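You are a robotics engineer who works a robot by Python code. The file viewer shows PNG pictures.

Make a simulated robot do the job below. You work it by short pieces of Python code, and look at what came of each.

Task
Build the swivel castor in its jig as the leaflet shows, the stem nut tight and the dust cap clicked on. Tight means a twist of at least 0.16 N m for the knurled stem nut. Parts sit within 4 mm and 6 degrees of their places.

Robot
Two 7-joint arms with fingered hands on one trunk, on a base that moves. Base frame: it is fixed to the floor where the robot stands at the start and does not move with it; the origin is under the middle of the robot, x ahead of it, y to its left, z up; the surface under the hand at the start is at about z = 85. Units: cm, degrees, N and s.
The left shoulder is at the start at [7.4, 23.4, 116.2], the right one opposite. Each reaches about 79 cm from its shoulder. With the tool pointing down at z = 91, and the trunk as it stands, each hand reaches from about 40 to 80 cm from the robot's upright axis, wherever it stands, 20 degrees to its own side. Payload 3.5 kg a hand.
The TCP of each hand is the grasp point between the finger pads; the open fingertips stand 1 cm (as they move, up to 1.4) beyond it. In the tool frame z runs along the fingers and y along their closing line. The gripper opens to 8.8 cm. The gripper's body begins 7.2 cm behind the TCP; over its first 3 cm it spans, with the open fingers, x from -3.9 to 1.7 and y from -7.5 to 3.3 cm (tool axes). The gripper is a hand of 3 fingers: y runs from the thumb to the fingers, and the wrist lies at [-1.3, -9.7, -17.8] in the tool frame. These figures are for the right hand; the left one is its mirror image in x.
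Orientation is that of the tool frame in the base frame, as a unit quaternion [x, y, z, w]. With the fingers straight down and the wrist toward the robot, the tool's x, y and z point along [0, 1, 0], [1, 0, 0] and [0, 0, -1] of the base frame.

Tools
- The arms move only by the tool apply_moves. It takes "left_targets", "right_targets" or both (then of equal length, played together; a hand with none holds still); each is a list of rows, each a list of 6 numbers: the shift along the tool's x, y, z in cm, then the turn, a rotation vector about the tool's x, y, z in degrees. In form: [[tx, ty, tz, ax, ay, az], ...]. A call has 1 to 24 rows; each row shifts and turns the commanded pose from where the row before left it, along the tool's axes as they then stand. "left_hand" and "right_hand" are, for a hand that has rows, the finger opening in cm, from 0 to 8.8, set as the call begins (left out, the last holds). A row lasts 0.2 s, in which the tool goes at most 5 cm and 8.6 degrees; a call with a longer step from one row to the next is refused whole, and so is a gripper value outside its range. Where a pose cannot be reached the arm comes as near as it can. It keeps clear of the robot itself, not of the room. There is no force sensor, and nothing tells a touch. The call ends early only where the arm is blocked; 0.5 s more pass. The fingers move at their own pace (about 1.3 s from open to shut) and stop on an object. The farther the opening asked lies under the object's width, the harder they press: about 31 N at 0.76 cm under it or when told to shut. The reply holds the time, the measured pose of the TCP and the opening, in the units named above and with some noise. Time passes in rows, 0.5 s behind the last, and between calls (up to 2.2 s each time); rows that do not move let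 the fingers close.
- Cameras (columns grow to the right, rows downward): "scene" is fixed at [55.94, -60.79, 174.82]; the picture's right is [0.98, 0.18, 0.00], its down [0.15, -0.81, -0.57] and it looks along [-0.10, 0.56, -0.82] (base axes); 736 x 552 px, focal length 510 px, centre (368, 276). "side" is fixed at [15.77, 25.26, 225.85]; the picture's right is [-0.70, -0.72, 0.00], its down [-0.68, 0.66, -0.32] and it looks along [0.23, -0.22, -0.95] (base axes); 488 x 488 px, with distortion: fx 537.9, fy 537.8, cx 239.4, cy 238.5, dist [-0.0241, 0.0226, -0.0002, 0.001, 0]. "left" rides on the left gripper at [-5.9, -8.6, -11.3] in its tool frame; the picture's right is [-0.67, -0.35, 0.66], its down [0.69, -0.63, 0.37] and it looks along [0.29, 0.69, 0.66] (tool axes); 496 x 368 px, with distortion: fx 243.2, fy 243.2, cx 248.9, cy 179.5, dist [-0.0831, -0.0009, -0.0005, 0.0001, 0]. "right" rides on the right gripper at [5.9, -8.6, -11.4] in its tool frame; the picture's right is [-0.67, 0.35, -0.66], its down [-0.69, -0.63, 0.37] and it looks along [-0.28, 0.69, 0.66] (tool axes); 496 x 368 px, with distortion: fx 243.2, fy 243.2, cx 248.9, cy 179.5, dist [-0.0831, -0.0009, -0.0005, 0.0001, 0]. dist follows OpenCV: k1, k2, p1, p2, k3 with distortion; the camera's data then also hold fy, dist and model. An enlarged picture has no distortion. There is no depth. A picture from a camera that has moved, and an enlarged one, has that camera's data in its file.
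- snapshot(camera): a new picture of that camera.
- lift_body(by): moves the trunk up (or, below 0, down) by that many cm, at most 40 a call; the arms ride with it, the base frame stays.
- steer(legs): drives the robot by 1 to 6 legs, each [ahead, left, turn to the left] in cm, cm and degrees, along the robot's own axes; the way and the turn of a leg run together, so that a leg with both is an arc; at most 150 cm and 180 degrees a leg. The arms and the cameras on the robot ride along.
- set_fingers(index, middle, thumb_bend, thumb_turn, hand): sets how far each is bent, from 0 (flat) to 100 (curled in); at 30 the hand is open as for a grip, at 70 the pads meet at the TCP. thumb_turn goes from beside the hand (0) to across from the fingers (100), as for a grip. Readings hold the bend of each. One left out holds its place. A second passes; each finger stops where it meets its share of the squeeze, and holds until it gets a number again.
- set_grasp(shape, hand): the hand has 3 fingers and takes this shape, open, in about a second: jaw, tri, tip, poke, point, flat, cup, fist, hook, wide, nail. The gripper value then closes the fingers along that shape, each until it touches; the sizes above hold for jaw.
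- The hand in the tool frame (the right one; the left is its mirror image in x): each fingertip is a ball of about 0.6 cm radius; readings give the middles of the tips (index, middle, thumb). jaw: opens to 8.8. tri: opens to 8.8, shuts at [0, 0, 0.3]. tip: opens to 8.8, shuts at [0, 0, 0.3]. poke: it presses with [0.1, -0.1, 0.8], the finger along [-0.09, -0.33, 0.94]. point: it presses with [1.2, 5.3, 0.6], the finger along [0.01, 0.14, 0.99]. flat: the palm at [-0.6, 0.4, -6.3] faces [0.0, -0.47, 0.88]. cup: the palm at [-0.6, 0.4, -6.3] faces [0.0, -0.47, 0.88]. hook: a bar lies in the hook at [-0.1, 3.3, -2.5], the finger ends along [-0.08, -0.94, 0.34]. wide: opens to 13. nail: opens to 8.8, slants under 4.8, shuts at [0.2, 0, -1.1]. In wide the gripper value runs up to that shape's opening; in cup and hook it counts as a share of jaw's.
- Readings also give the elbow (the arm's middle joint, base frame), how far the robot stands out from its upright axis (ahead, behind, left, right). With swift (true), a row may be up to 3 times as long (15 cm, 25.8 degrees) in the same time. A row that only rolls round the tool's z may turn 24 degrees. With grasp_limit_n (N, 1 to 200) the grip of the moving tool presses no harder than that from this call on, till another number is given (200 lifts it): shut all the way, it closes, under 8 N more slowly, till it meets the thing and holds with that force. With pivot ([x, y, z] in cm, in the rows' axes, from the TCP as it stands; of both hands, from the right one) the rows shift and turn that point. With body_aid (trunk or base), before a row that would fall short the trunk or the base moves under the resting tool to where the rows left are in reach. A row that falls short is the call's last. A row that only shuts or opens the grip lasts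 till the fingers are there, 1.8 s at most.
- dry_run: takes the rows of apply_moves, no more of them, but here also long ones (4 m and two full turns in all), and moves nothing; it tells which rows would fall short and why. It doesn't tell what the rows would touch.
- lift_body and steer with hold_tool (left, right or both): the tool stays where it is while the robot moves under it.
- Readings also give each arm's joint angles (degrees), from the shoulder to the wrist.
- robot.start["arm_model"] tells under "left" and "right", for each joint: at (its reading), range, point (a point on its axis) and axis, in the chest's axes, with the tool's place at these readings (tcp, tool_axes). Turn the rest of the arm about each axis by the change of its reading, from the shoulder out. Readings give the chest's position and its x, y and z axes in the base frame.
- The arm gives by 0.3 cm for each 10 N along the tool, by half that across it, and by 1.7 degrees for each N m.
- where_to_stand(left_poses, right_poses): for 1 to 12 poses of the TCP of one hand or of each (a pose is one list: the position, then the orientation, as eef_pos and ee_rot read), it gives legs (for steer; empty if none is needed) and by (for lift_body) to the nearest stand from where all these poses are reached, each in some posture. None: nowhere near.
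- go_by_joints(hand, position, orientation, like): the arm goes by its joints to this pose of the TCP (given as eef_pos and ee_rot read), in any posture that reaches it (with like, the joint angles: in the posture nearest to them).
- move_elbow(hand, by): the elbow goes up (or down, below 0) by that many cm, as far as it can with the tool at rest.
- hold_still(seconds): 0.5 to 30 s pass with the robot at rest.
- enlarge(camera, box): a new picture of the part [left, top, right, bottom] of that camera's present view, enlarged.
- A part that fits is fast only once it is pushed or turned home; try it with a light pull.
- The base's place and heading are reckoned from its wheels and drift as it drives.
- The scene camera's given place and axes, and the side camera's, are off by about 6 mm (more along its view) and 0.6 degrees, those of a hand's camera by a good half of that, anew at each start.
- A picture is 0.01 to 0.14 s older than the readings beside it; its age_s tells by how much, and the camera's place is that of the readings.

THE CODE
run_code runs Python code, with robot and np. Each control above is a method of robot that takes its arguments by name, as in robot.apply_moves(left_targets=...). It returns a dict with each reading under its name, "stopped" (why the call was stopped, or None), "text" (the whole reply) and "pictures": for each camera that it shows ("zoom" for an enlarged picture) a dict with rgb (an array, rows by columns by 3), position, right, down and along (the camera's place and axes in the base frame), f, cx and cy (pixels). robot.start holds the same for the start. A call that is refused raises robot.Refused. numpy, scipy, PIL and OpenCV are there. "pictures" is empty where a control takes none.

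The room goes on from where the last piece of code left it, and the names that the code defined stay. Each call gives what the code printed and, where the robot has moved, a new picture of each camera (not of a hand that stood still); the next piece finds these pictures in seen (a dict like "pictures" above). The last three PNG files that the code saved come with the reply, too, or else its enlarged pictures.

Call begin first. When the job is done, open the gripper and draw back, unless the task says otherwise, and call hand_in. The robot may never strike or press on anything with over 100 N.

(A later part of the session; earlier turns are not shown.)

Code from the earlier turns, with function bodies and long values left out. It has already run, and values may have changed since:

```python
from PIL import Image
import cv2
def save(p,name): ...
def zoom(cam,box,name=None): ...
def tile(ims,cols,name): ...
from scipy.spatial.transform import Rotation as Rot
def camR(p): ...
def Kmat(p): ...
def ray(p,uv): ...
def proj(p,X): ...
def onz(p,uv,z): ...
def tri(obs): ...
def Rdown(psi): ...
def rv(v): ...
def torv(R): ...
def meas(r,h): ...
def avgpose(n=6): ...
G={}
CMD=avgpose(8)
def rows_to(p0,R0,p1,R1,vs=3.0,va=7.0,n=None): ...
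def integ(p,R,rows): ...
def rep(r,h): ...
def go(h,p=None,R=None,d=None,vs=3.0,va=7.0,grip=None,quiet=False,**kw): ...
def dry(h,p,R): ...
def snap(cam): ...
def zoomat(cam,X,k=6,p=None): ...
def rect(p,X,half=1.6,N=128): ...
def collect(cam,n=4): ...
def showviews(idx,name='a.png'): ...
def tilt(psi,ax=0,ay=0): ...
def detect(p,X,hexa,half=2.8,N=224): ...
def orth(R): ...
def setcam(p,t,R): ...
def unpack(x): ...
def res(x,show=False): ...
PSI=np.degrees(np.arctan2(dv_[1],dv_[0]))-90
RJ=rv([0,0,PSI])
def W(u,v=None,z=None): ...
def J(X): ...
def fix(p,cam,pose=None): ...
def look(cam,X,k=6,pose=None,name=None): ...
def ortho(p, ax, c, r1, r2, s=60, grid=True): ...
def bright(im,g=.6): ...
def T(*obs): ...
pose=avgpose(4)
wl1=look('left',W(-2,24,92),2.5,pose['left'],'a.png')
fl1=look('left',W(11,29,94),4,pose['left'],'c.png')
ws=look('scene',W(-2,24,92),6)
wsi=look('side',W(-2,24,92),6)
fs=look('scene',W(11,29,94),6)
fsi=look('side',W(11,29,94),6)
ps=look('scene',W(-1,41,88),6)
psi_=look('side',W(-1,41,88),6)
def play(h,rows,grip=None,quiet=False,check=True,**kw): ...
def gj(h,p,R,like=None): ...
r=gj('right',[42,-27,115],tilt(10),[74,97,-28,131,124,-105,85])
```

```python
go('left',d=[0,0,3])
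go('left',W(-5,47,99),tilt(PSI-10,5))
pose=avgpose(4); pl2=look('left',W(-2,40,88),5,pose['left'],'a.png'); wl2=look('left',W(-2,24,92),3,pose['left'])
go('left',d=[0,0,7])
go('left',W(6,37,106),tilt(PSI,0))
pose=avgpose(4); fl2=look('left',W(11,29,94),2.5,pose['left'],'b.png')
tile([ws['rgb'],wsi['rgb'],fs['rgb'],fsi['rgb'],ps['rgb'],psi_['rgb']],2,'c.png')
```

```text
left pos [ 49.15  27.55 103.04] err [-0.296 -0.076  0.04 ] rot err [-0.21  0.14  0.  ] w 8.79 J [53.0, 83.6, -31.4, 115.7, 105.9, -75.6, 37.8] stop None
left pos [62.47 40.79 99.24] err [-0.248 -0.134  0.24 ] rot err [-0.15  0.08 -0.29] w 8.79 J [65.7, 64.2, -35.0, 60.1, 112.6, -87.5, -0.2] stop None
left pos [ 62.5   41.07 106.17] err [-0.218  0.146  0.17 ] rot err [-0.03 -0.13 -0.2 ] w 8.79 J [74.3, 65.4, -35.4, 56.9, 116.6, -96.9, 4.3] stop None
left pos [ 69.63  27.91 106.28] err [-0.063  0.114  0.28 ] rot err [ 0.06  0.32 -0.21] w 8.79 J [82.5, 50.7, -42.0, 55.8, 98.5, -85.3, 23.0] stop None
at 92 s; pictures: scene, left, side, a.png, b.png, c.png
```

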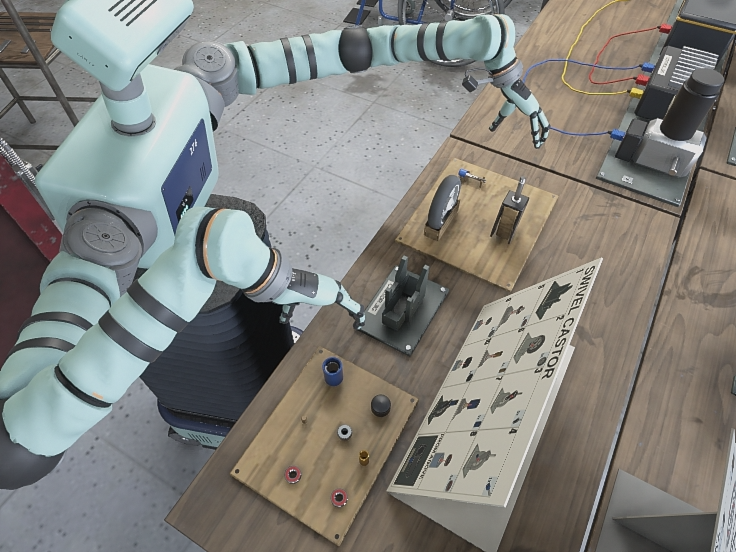

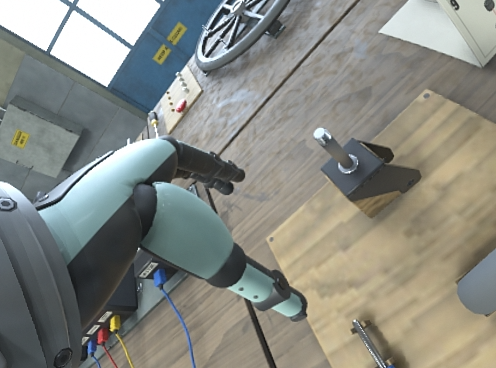

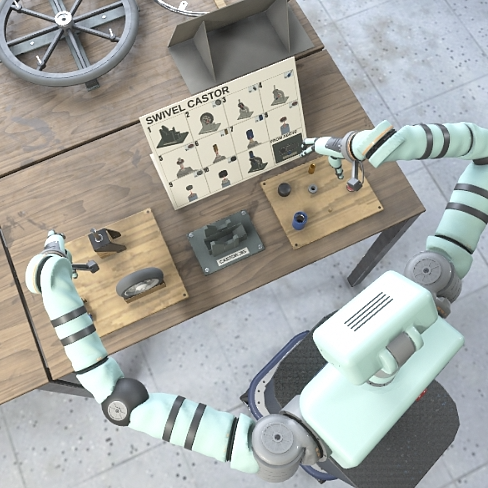

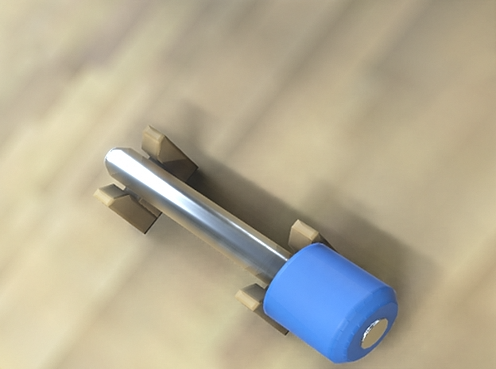

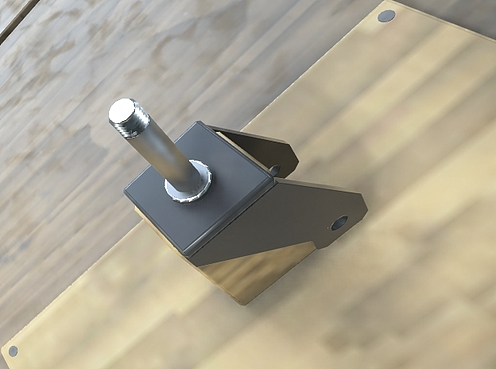

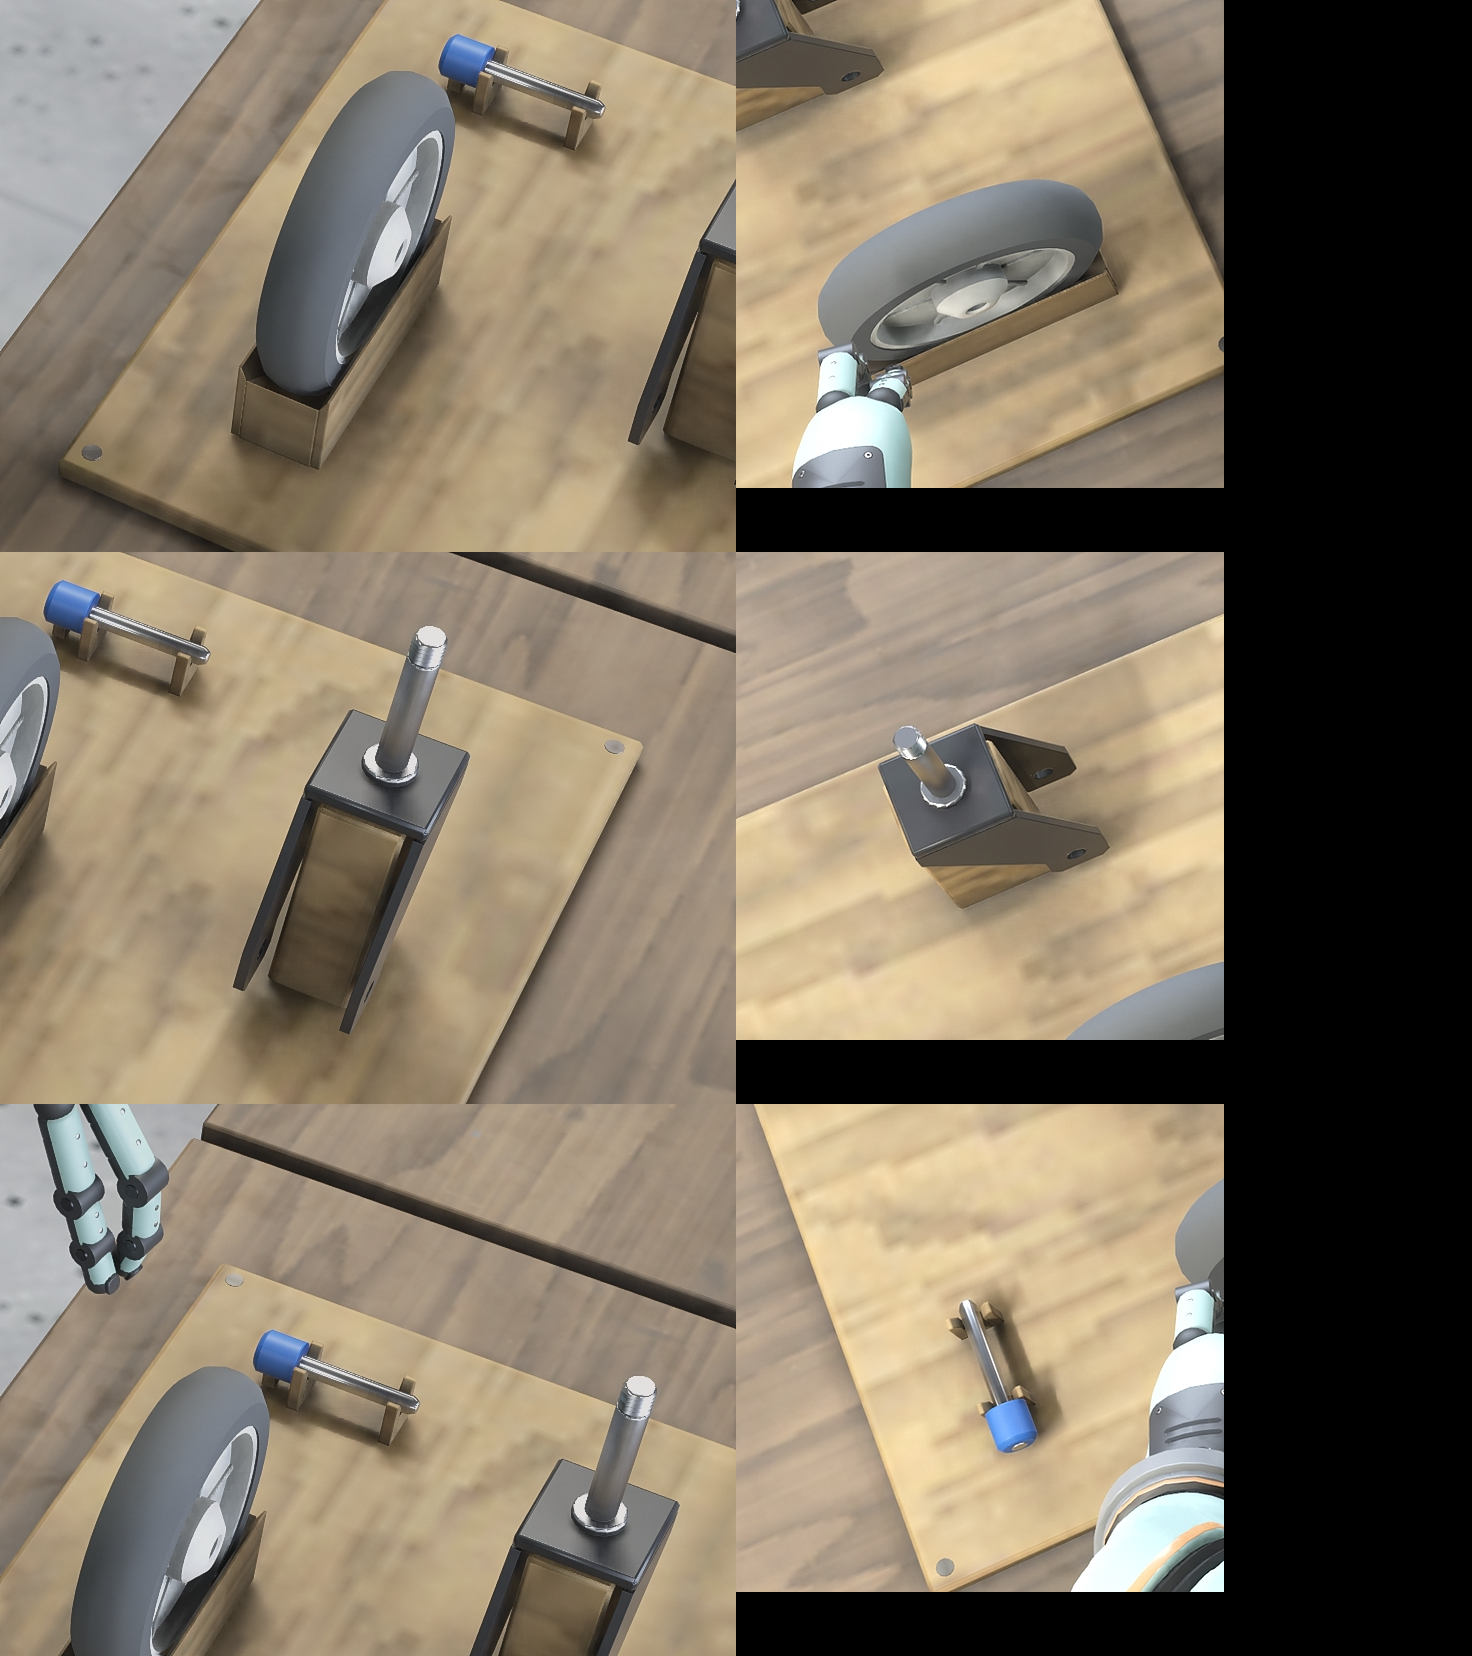

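```python
print('wheel hole front'); T((wl1,(255,221)),(wsi,(976-736,308)))
print('stem top'); T((fs,(431,636-552)),(fsi,(908-736,737-552)),(fl2,(122,111)),(fl1,(45,88)))
print('fork hole front'); T((fsi,(1076-736,853-552)),(fl2,(339,223)))
print('crown corners');T((fs,(354,711-552)),(fsi,(912-736,853-552)),(fl2,(183,252)))
T((fs,(469,753-552)),(fsi,(878-736,764-552)),(fl2,(124,190)))
T((fs,(424,830-552)),(fsi,(977-736,725-552)),(fl2,(200,122)),(fl1,(218,118)))
T((fs,(306,788-552)),(fsi,(1011-736,808-552)),(fl2,(274,178)),(fl1,(260,154)))
print('pin back'); T((pl2,(374,334)),(psi_,(1019-736,1446-1104)))
print('pin tip'); T((pl2,(110,156)),(psi_,(966-736,1303-1104)),(ps,(418,1406-1104)))
Image.fromarray(np.hstack([ortho(wl1,0,-3.3,(16,31),(85,99),50),ortho(fl2,0,8.7,(22,34),(86,100),50)])).save('a.png')
```

```text
wheel hole front
[-4.877 24.988 92.909] [0.043 0.043]
stem top
[ 11.022  30.016 102.356] [0.054 0.1   0.149 0.08 ]
fork hole front
[ 8.975 26.553 88.084] [0.049 0.049]
crown corners
[ 8.905 32.284 95.89 ] [0.059 0.043 0.098]
[13.247 32.257 95.965] [0.06  0.038 0.097]
[13.15  27.795 95.905] [0.075 0.038 0.118 0.133]
[ 8.877 27.753 95.79 ] [0.136 0.134 0.099 0.195]
pin back
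[-5.921 40.975 87.65 ] [0.024 0.024]
pin tip
[ 1.138 40.99  87.559] [0.015 0.057 0.048]
at 92 s; pictures: a.png
```

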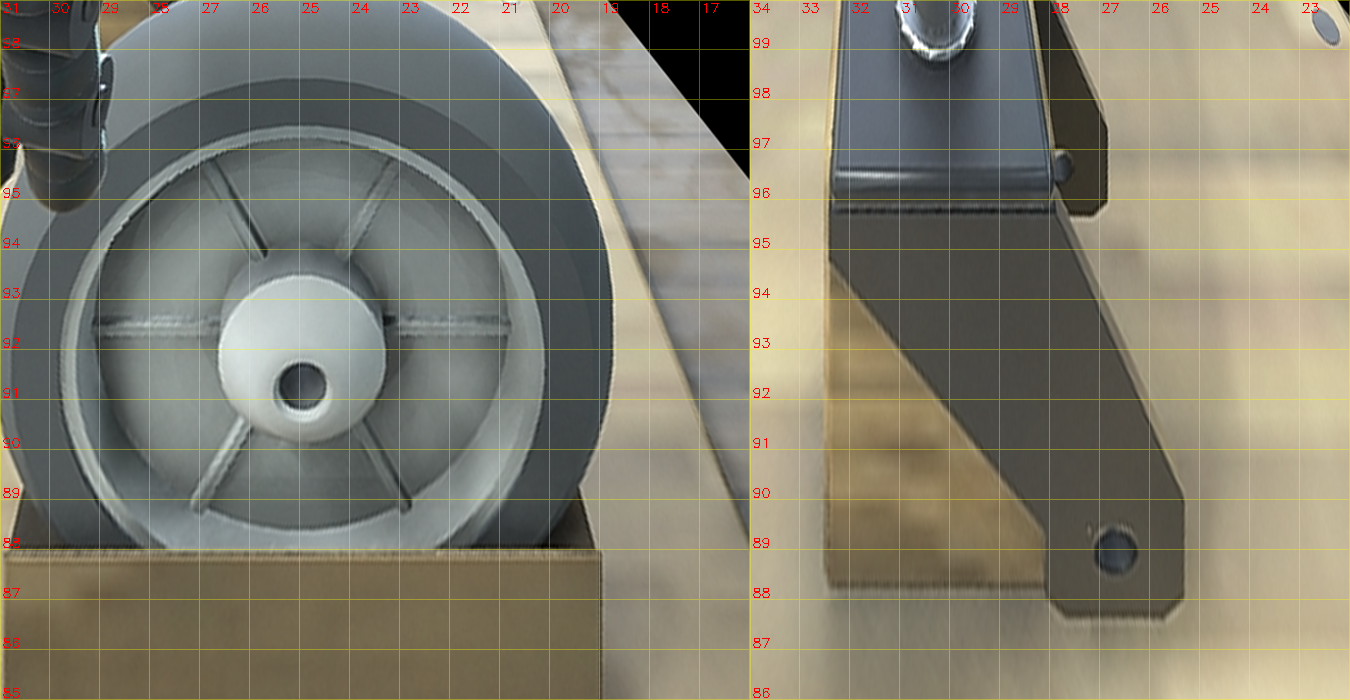

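```python
Image.fromarray(np.hstack([ortho(wl1,0,-4.2,(18,32),(86,100),50),ortho(fl2,0,8.85,(22,34),(86,100),50)])).save('a.png')
Image.fromarray(np.hstack([ortho(ws,1,25,(-7,1),(86,100),50),ortho(fs,1,25.2,(7,15),(85,99),50),ortho(fs,1,30,(7,15),(90,104),50)])).save('b.png')
Image.fromarray(np.hstack([ortho(pl2,2,87.63,(38,44),(-7,3),70),ortho(psi_,2,87.63,(38,44),(-7,3),70),ortho(ps,1,41,(-7,3),(83,93),70)])).save('c.png')
```

```text
at 92 s; pictures: a.png, b.png, c.png
```

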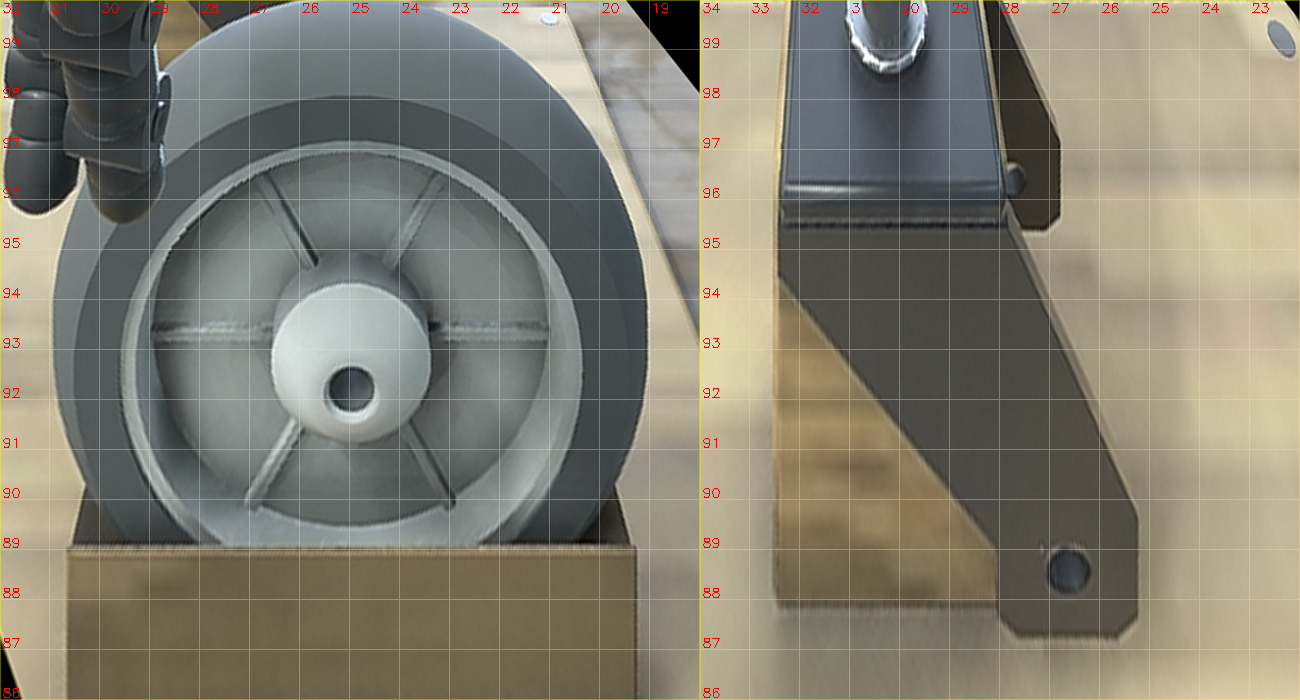

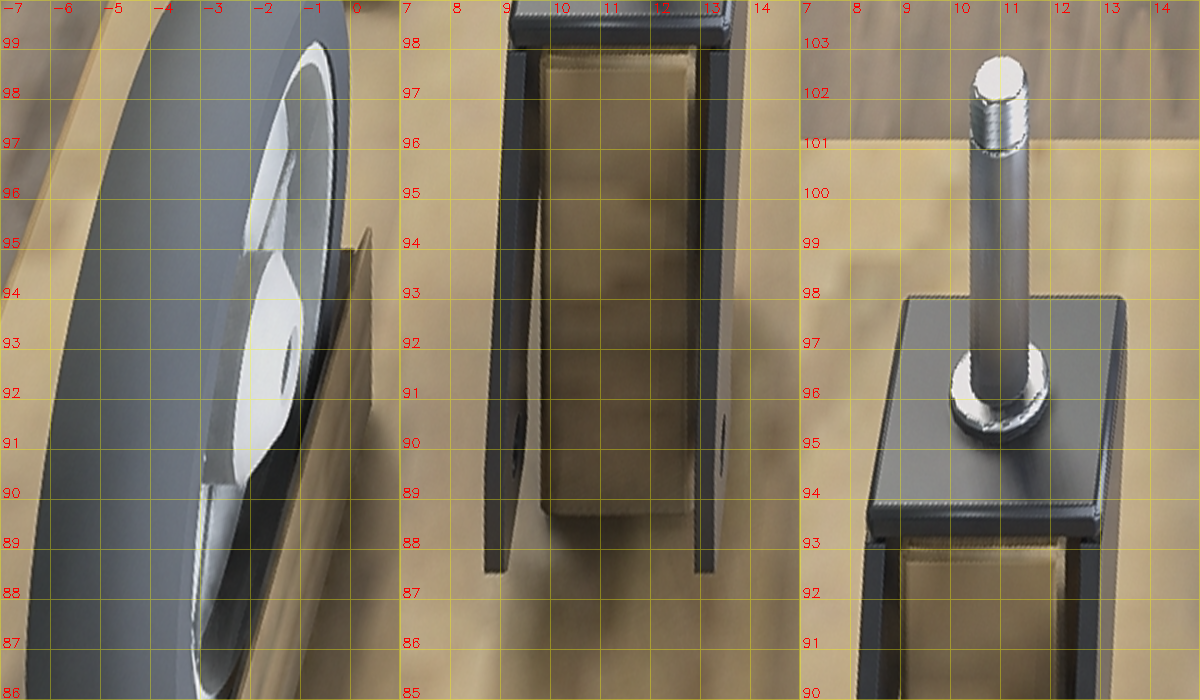

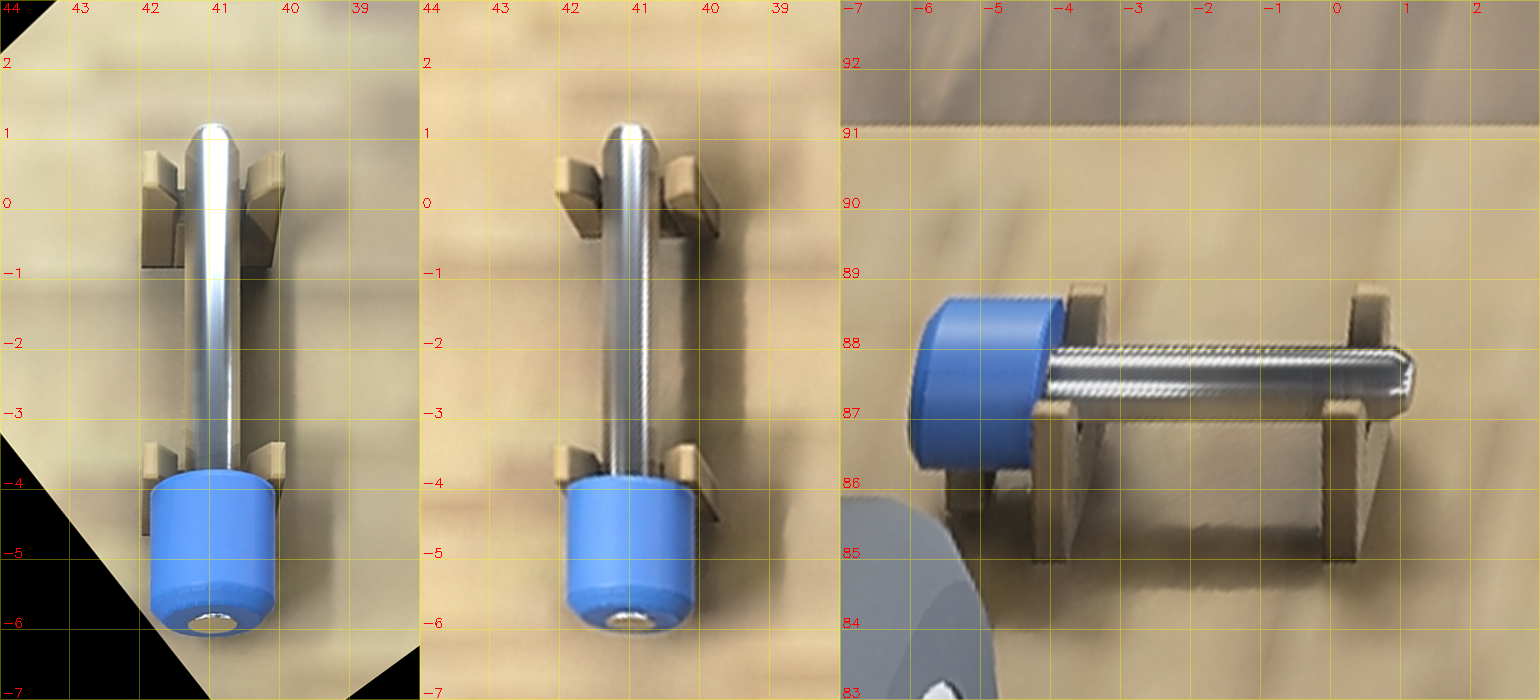

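```python
def fine(h,p,R,it=3,tol=.04,tola=.2,n=3,verbose=True):
    p=np.array(p,float)
    for i in range(it+1):
        pm,Rm=avgpose(n)[h]; e=p-pm; a=torv(R@Rm.T)
        if (np.abs(e).max()<tol and np.abs(a).max()<tola) or i==it: break
        assert np.linalg.norm(e)<1.5 and np.linalg.norm(a)<5
        CMD[h]=(pm,Rm); play(h,rows_to(pm,Rm,p,R,1.0,2.0),quiet=True,check=False)
    CMD[h]=(p.copy(),R.copy())
    if verbose: print('fine',h,i,'J',J(pm),'e',-e@RJ,'a',-a@RJ)
    return pm,Rm
RL=tilt(PSI)
go('left',W(-3,25,106),RL,grip=5.0)
fine('left',W(-3,25,101),RL) if False else None
go('left',W(-3,25,101),RL,vs=1.5)
pose=fine('left',W(-3,25,101),RL)
print(G['last']['left_fingertips'],G['last']['left_gripper_width'])
dry('left',W(0,0,98),RL)
```

```text
left pos [ 56.97  19.71 106.29] err [-0.199  0.168  0.29 ] rot err [ 0.   -0.   -0.21] w 5.1 J [75.7, 64.2, -45.1, 101.6, 98.2, -90.2, 59.3] stop None
left pos [ 57.04  19.58 101.07] err [-0.129  0.038  0.07 ] rot err [-0.07  0.09 -0.21] w 5.09 J [69.7, 62.7, -46.1, 103.2, 90.8, -84.8, 58.6] stop None
fine left 3 J [ -2.892  25.058 101.03 ] e [0.108 0.058 0.03 ] a [ 0.094 -0.066 -0.046]
[[-0.51, 3.1, 0.33], [0.84, 3.16, 0.27], [0.05, -3.18, 0.34]] 5.09
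every row is in reach
left fingertips at the last pose, as now bent (base frame): [[54.4, -6.3, 97.4], [54.8, -5.0, 97.5], [48.6, -3.7, 97.5]]
at 102 s; pictures: scene, left, side
```

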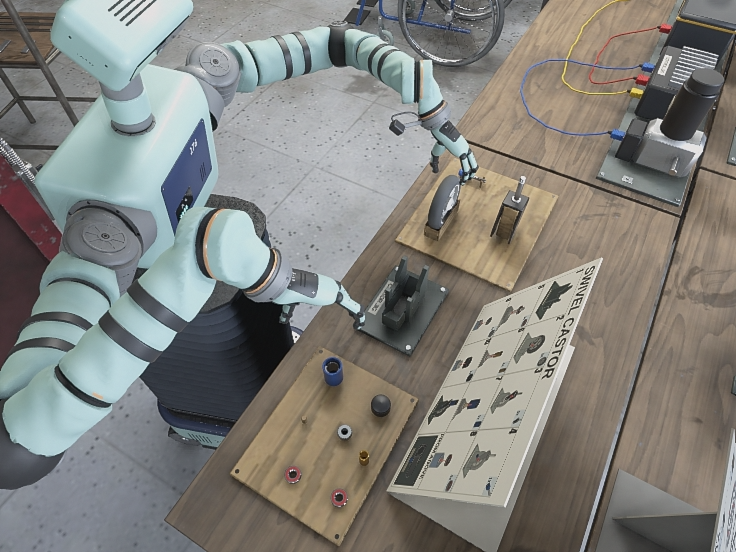

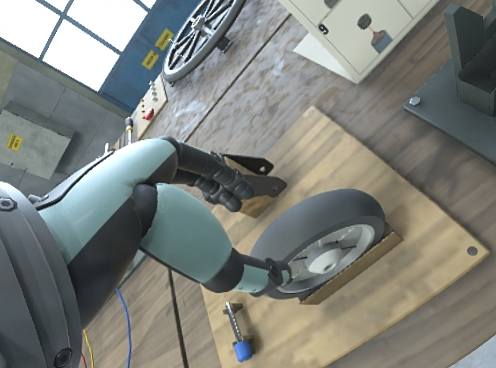

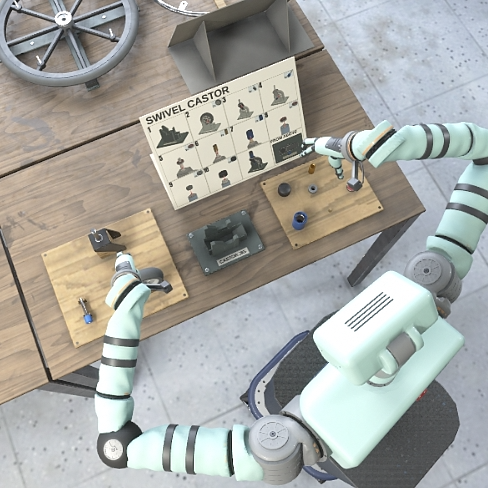

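```python
def step(h,dJ,n=3,w=(0,0,0),pr=True):
    R=CMD[h][1]; d=R.T@(RJ@np.array(dJ,float)); a=R.T@(RJ@np.array(w,float))
    r=robot.apply_moves(**{h+'_targets':[[float(x) for x in list(d)+list(a)]]})
    CMD[h]=integ(*CMD[h],[list(d)+list(a)])
    pm,Rm=avgpose(n)[h]
    if pr: print(dJ,'reply',J(r[h+'_eef_pos']),'avg',J(pm),'rot',(torv(Rm@R.T)@RJ).round(2),r['stopped'])
    return pm,Rm
for d in [[0,0,0],[0,0,0],[-.05,0,0],[-.05,0,0],[-.05,0,0],[-.05,0,0],[.05,0,0],[.05,0,0],[.05,0,0],[.05,0,0],[0,.1,0],[0,.1,0],[0,-.1,0],[0,-.1,0],[0,0,.2],[0,0,-.2],[0,0,1],[0,0,-1],[0,0,0]]: step('left',d)
```

```text
[0, 0, 0] reply [ -2.892  25.058 101.03 ] avg [ -2.892  25.058 101.03 ] rot [ 0.09 -0.07 -0.05] None
[0, 0, 0] reply [ -2.892  25.058 101.03 ] avg [ -2.892  25.058 101.03 ] rot [ 0.09 -0.07 -0.05] None
[-0.05, 0, 0] reply [ -2.892  25.058 101.03 ] avg [ -2.892  25.058 101.03 ] rot [ 0.09 -0.07 -0.05] None
[-0.05, 0, 0] reply [ -2.892  25.058 101.03 ] avg [ -2.892  25.058 101.03 ] rot [ 0.09 -0.07 -0.05] None
[-0.05, 0, 0] reply [ -2.994  25.075 100.88 ] avg [ -2.998  25.066 100.87 ] rot [ 0.09 -0.07 -0.05] None
[-0.05, 0, 0] reply [ -3.205  25.042 100.92 ] avg [ -3.204  25.039 100.92 ] rot [ 0.09 -0.07 -0.05] None
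[0.05, 0, 0] reply [ -3.205  25.042 100.92 ] avg [ -3.205  25.042 100.92 ] rot [ 0.09 -0.07 -0.05] None
[0.05, 0, 0] reply [ -3.122  25.018 100.89 ] avg [ -3.127  25.031 100.893] rot [ 0.09 -0.07 -0.05] None
[0.05, 0, 0] reply [ -3.129  25.037 100.89 ] avg [ -3.125  25.028 100.89 ] rot [ 0.09 -0.07 -0.05] None
[0.05, 0, 0] reply [ -2.888  25.166 100.9  ] avg [ -2.888  25.166 100.91 ] rot [ 0.09 -0.07 -0.05] None
[0, 0.1, 0] reply [ -2.902  25.204 100.86 ] avg [ -2.84   25.208 100.933] rot [ 0.09 -0.07 -0.05] None
[0, 0.1, 0] reply [ -2.855  25.252 100.97 ] avg [ -2.888  25.233 101.   ] rot [ 0.09 -0.07 -0.05] None
[0, -0.1, 0] reply [ -3.019  25.204 100.89 ] avg [ -3.03   25.207 100.89 ] rot [ 0.09 -0.07 -0.05] None
[0, -0.1, 0] reply [ -2.996  25.17  100.93 ] avg [ -2.994  25.164 100.93 ] rot [ 0.09 -0.07 -0.05] None
[0, 0, 0.2] reply [ -3.074  25.121 101.18 ] avg [ -3.074  25.121 101.17 ] rot [ 0.09 -0.07 -0.05] None
[0, 0, -0.2] reply [ -2.98   25.037 101.   ] avg [ -2.993  25.043 101.   ] rot [ 0.09 -0.07 -0.05] None
[0, 0, 1] reply [ -2.92   25.048 102.   ] avg [ -2.917  25.06  101.963] rot [ 0.09 -0.07 -0.05] None
[0, 0, -1] reply [ -2.955  25.057 101.01 ] avg [ -2.965  25.054 101.04 ] rot [ 0.09 -0.07 -0.05] None
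[0, 0, 0] reply [ -2.965  25.054 101.04 ] avg [ -2.965  25.054 101.04 ] rot [ 0.09 -0.07 -0.05] None
at 139 s; pictures: scene, side
```

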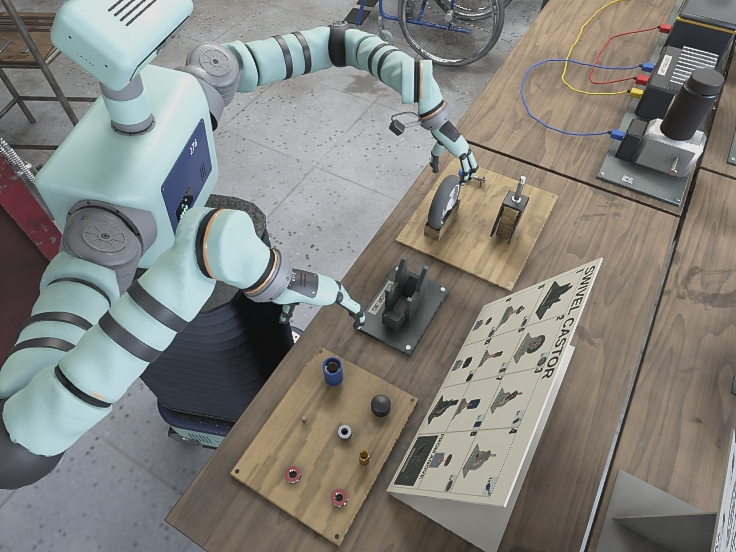

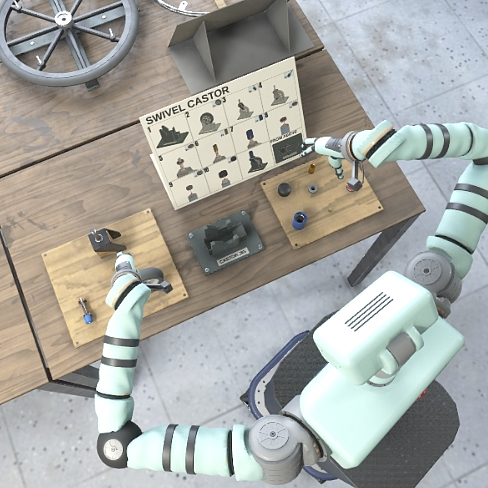

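```python
def gray(im): return cv2.cvtColor(im,cv2.COLOR_RGB2GRAY).astype(np.float32)
def shift(a,b,c,hw=40,sr=30):
    c=np.round(c).astype(int)
    t=a[c[1]-hw:c[1]+hw,c[0]-hw:c[0]+hw]; s=b[c[1]-hw-sr:c[1]+hw+sr,c[0]-hw-sr:c[0]+hw+sr]
    m=cv2.matchTemplate(s,t,cv2.TM_CCOEFF_NORMED); j,i=np.unravel_index(m.argmax(),m.shape)
    f=lambda l,c_,r:0.5*(l-r)/(l-2*c_+r)
    return np.array([i-sr+f(*m[j,i-1:i+2]),j-sr+f(*m[j-1:j+2,i])])
p0,R0=avgpose(1)['left']
Xk=p0+R0@np.array([0,4.5,-5.0])
s0=look('scene',Xk,6); g0=gray(s0['rgb']); c0=proj(s0,Xk)[0]
Xw=W(-4.8,25,92.7); pl=fix(snap('left'),'left',(p0,R0)); h0=fix(zoomat('left',Xw,6,pl),'left',(p0,R0)); cw=proj(h0,Xw)[0]
save(s0,'a.png')
cum=np.zeros(3)
for d in [[0,0,0],[-.05,0,0],[-.05,0,0],[-.05,0,0],[-.05,0,0],[-.05,0,0],[.05,0,0],[.05,0,0],[.05,0,0],[.05,0,0],[.05,0,0],[0,.1,0],[0,.1,0],[0,-.1,0],[0,-.1,0]]:
    pm,Rm=step('left',d,1,pr=False); cum+=d
    s1=look('scene',Xk,6); h1=fix(zoomat('left',Xw,6,pl),'left',(pm,Rm))
    k=np.linalg.norm(Xk-s0['position'])/s0['f']; k2=np.linalg.norm(Xw-h0['position'])/h0['f']
    print('cmd',cum,'read',(pm-p0)@RJ,'scene obs',shift(g0,gray(s1['rgb']),c0)*k,'pred',(proj(s0,pm+Rm@np.array([0,4.5,-5.]))[0]-c0)*k,'hand obs',shift(gray(h0['rgb']),gray(h1['rgb']),cw,60,50)*k2,'pred',(proj(h1,Xw)[0]-cw)*k2)
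```

```text
cmd [0. 0. 0.] read [0. 0. 0.] scene obs [ 0.    -0.001] pred [0. 0.] hand obs [0.001 0.001] pred [0. 0.]
cmd [-0.05  0.    0.  ] read [0. 0. 0.] scene obs [ 0. -0.] pred [0. 0.] hand obs [-0.  0.] pred [0. 0.]
cmd [-0.1  0.   0. ] read [-0.156  0.05  -0.2  ] scene obs [-0.105  0.005] pred [-0.163  0.073] hand obs [-0.082 -0.111] pred [-0.158 -0.215]
cmd [-0.15  0.    0.  ] read [-0.156  0.05  -0.2  ] scene obs [-0.109  0.01 ] pred [-0.163  0.073] hand obs [-0.102 -0.103] pred [-0.158 -0.215]
cmd [-0.2  0.   0. ] read [-0.156  0.05  -0.2  ] scene obs [-0.108  0.008] pred [-0.163  0.073] hand obs [-0.085 -0.112] pred [-0.158 -0.215]
cmd [-0.25  0.    0.  ] read [-0.147  0.085 -0.12 ] scene obs [-0.199 -0.074] pred [-0.127 -0.01 ] hand obs [-0.139 -0.193] pred [-0.083 -0.218]
cmd [-0.2  0.   0. ] read [-0.161  0.123 -0.16 ] scene obs [-0.206 -0.058] pred [-0.139 -0.007] hand obs [-0.132 -0.243] pred [-0.063 -0.261]
cmd [-0.15  0.    0.  ] read [-0.222  0.144 -0.07 ] scene obs [-0.077 -0.056] pred [-0.166 -0.112] hand obs [-0.029 -0.129] pred [-0.057 -0.321]
cmd [-0.1  0.   0. ] read [-0.159  0.028 -0.02 ] scene obs [-0.043 -0.044] pred [-0.145 -0.058] hand obs [-0.012 -0.063] pred [-0.09  -0.177]
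cmd [-0.05  0.    0.  ] read [-0.159  0.028 -0.02 ] scene obs [-0.041 -0.049] pred [-0.145 -0.058] hand obs [-0.012 -0.064] pred [-0.09  -0.177]
cmd [-0.  0.  0.] read [ 0.034  0.023 -0.13 ] scene obs [0.064 0.029] pred [0.021 0.101] hand obs [0.051 0.036] pred [-0.022  0.001]
cmd [-0.   0.1  0. ] read [ 0.081  0.071 -0.03 ] scene obs [ 0.071 -0.045] pred [0.103 0.008] hand obs [ 0.113 -0.062] pred [0.099 0.029]
cmd [-0.   0.2  0. ] read [ 0.081  0.071 -0.03 ] scene obs [ 0.07  -0.038] pred [0.103 0.008] hand obs [ 0.094 -0.052] pred [0.099 0.029]
cmd [-0.   0.1  0. ] read [ 0.081  0.071 -0.03 ] scene obs [ 0.07  -0.038] pred [0.103 0.008] hand obs [ 0.093 -0.054] pred [0.099 0.029]
cmd [-0.  0.  0.] read [ 0.021 -0.088 -0.06 ] scene obs [-0.006 -0.033] pred [-0.026  0.11 ] hand obs [ 0.02  -0.046] pred [-0.091  0.07 ]
at 152 s; pictures: scene, side, a.png
```

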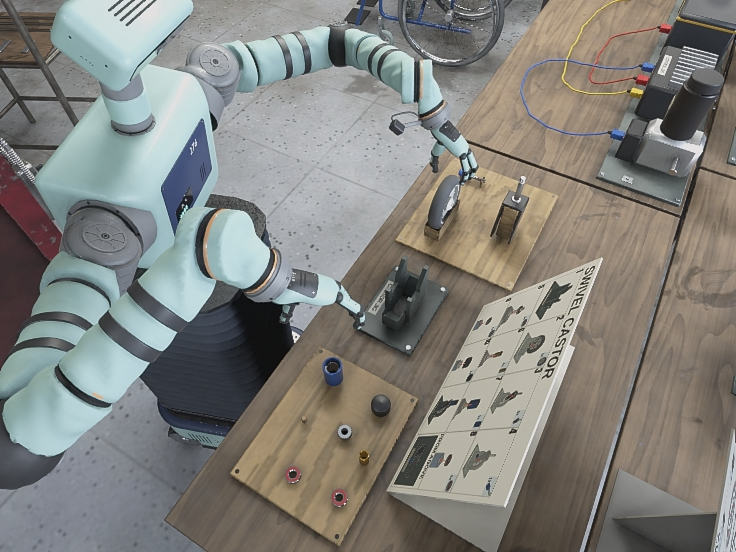

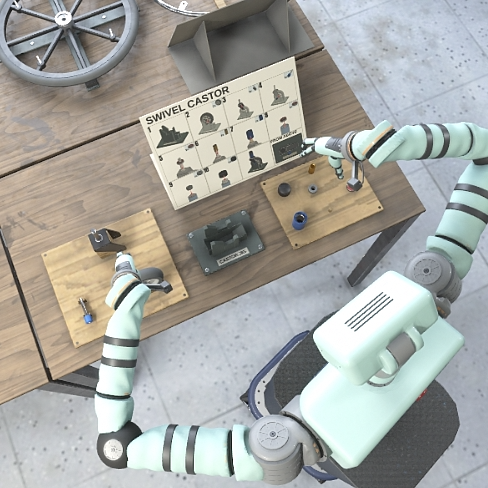

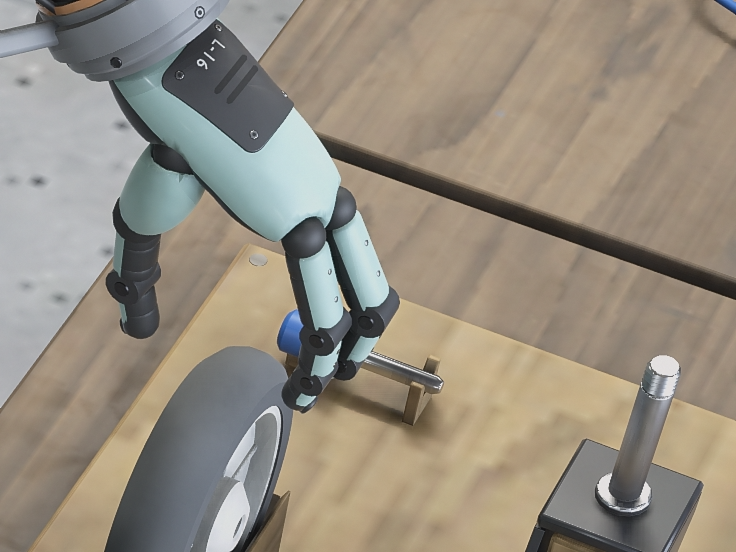

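```python
def now(h):
    r=robot.hold_still(seconds=0.5); G['last']=r; return meas(r,h)
def fine(h,p,R,it=2,tol=.09,tola=.3,verbose=True):
    p=np.array(p,float)
    for i in range(it+1):
        pm,Rm=now(h); e=p-pm; a=torv(R@Rm.T)
        if (np.abs(e).max()<tol and np.abs(a).max()<tola) or i==it: break
        assert np.linalg.norm(e)<1.5 and np.linalg.norm(a)<5
        g=.8 if i==0 else .6
        CMD[h]=(pm,Rm); play(h,rows_to(pm,Rm,pm+g*e,rv(g*a)@Rm,1.0,2.0),quiet=True,check=False)
    CMD[h]=(p.copy(),R.copy())
    if verbose: print('fine',h,i,'J',J(pm),'e',-e@RJ,'a',-a@RJ)
    return pm,Rm
def grip(h,w,lim=None,n=1):
    kw={'grasp_limit_n':lim} if lim else {}
    r=robot.apply_moves(**{h+'_targets':[[0]*6]*n,h+'_hand':float(w)},**kw); G['last']=r
    r=robot.hold_still(seconds=0.5)
    print('grip',r[h+'_gripper_width'],r[h+'_fingertips'],r[h+'_bend'],'J',J(r[h+'_eef_pos']),G['last']['stopped']); return r
CMD['left']=now('left')
go('left',W(-3,24.9,97.9),RL,vs=1)
fine('left',W(-3,24.9,97.9),RL)
grip('left',0,20)
a1=look('scene',W(-3,25,95),6);a2=look('left',W(-3,25,95),2)
tile([a1['rgb'],a2['rgb']],2,'a.png')
```

```text
left pos [57.18 19.51 97.88] err [ 0.045  0.063 -0.02 ] rot err [ 0.07 -0.09 -0.05] w 5.09 J [65.9, 61.4, -46.9, 102.8, 85.5, -80.9, 57.2] stop None
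fine left 0 J [-2.975 24.965 97.9  ] e [0.025 0.065 0.   ] a [ 0.094 -0.066 -0.046]
grip 1.88 [[-0.58, 1.41, 0.38], [0.9, 1.68, 0.42], [-0.01, -1.94, 0.25]] [61.0, 61.0, 58.0, 100.0] J [-2.962 24.959 97.88 ] None
at 157 s; pictures: scene, left, side, a.png
```

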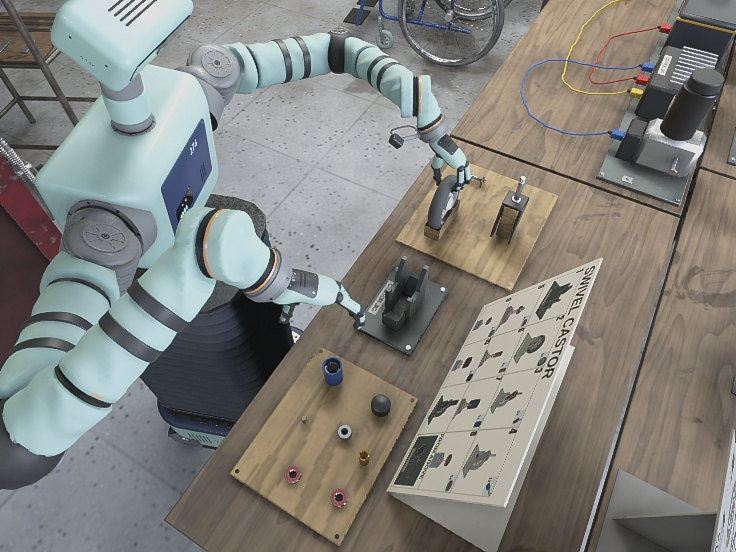

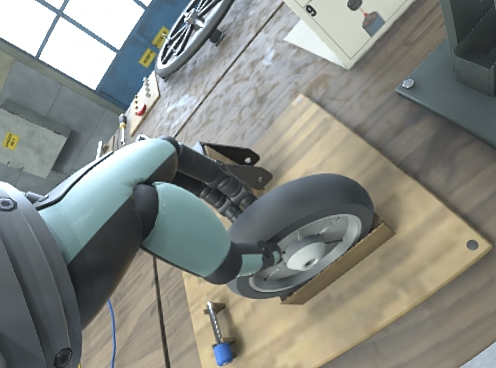

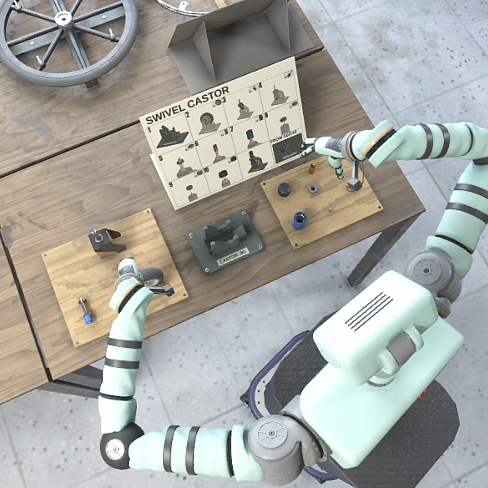

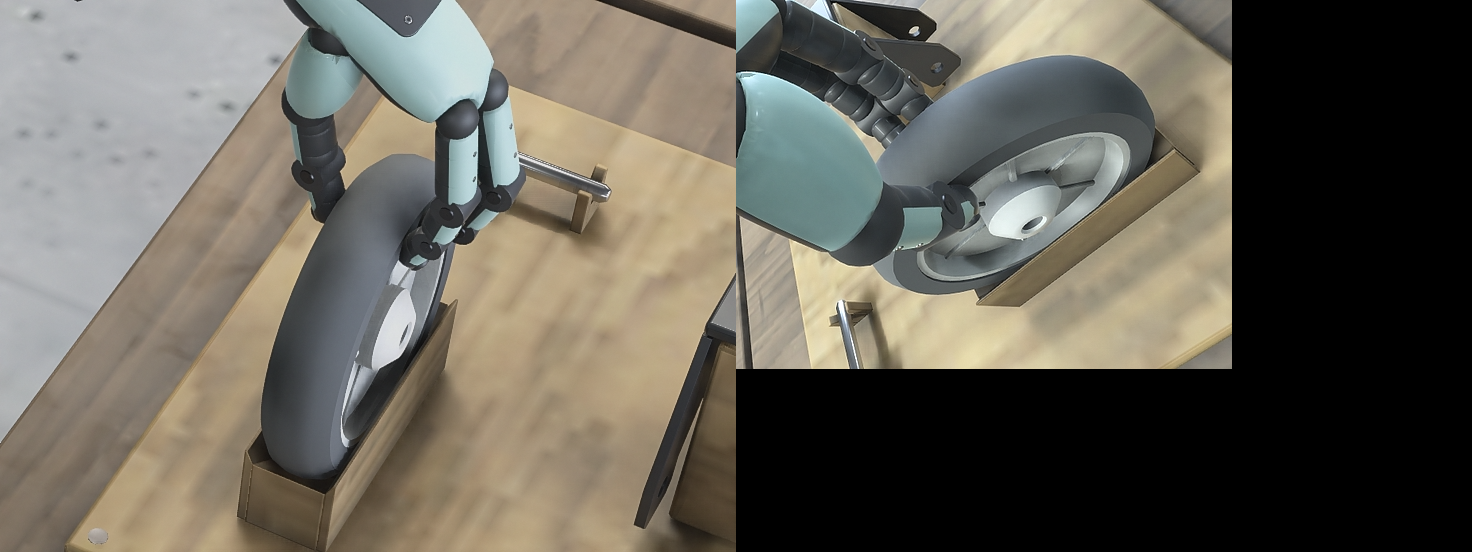

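```python
go('left',d=[0,0,5],vs=.8)
r=G['last'];print(r['left_fingertips'],r['left_gripper_width'])
pose=now('left');c=W(-3,25,97.7)
a1=look('scene',c,6);a2=look('left',c,2);a3=look('side',c,6);a4=look('right',c,6)
tile([a1['rgb'],a2['rgb'],a3['rgb'],a4['rgb']],2,'a.png')
```

```text
left pos [ 57.21  19.58 102.78] err [ 0.075  0.133 -0.12 ] rot err [ 0.07 -0.09 -0.05] w 1.87 J [71.9, 63.1, -46.1, 102.4, 92.9, -86.2, 58.5] stop None
[[-0.58, 1.41, 0.38], [0.9, 1.68, 0.42], [-0.01, -1.94, 0.25]] 1.87
at 159 s; pictures: scene, left, side, a.png
```

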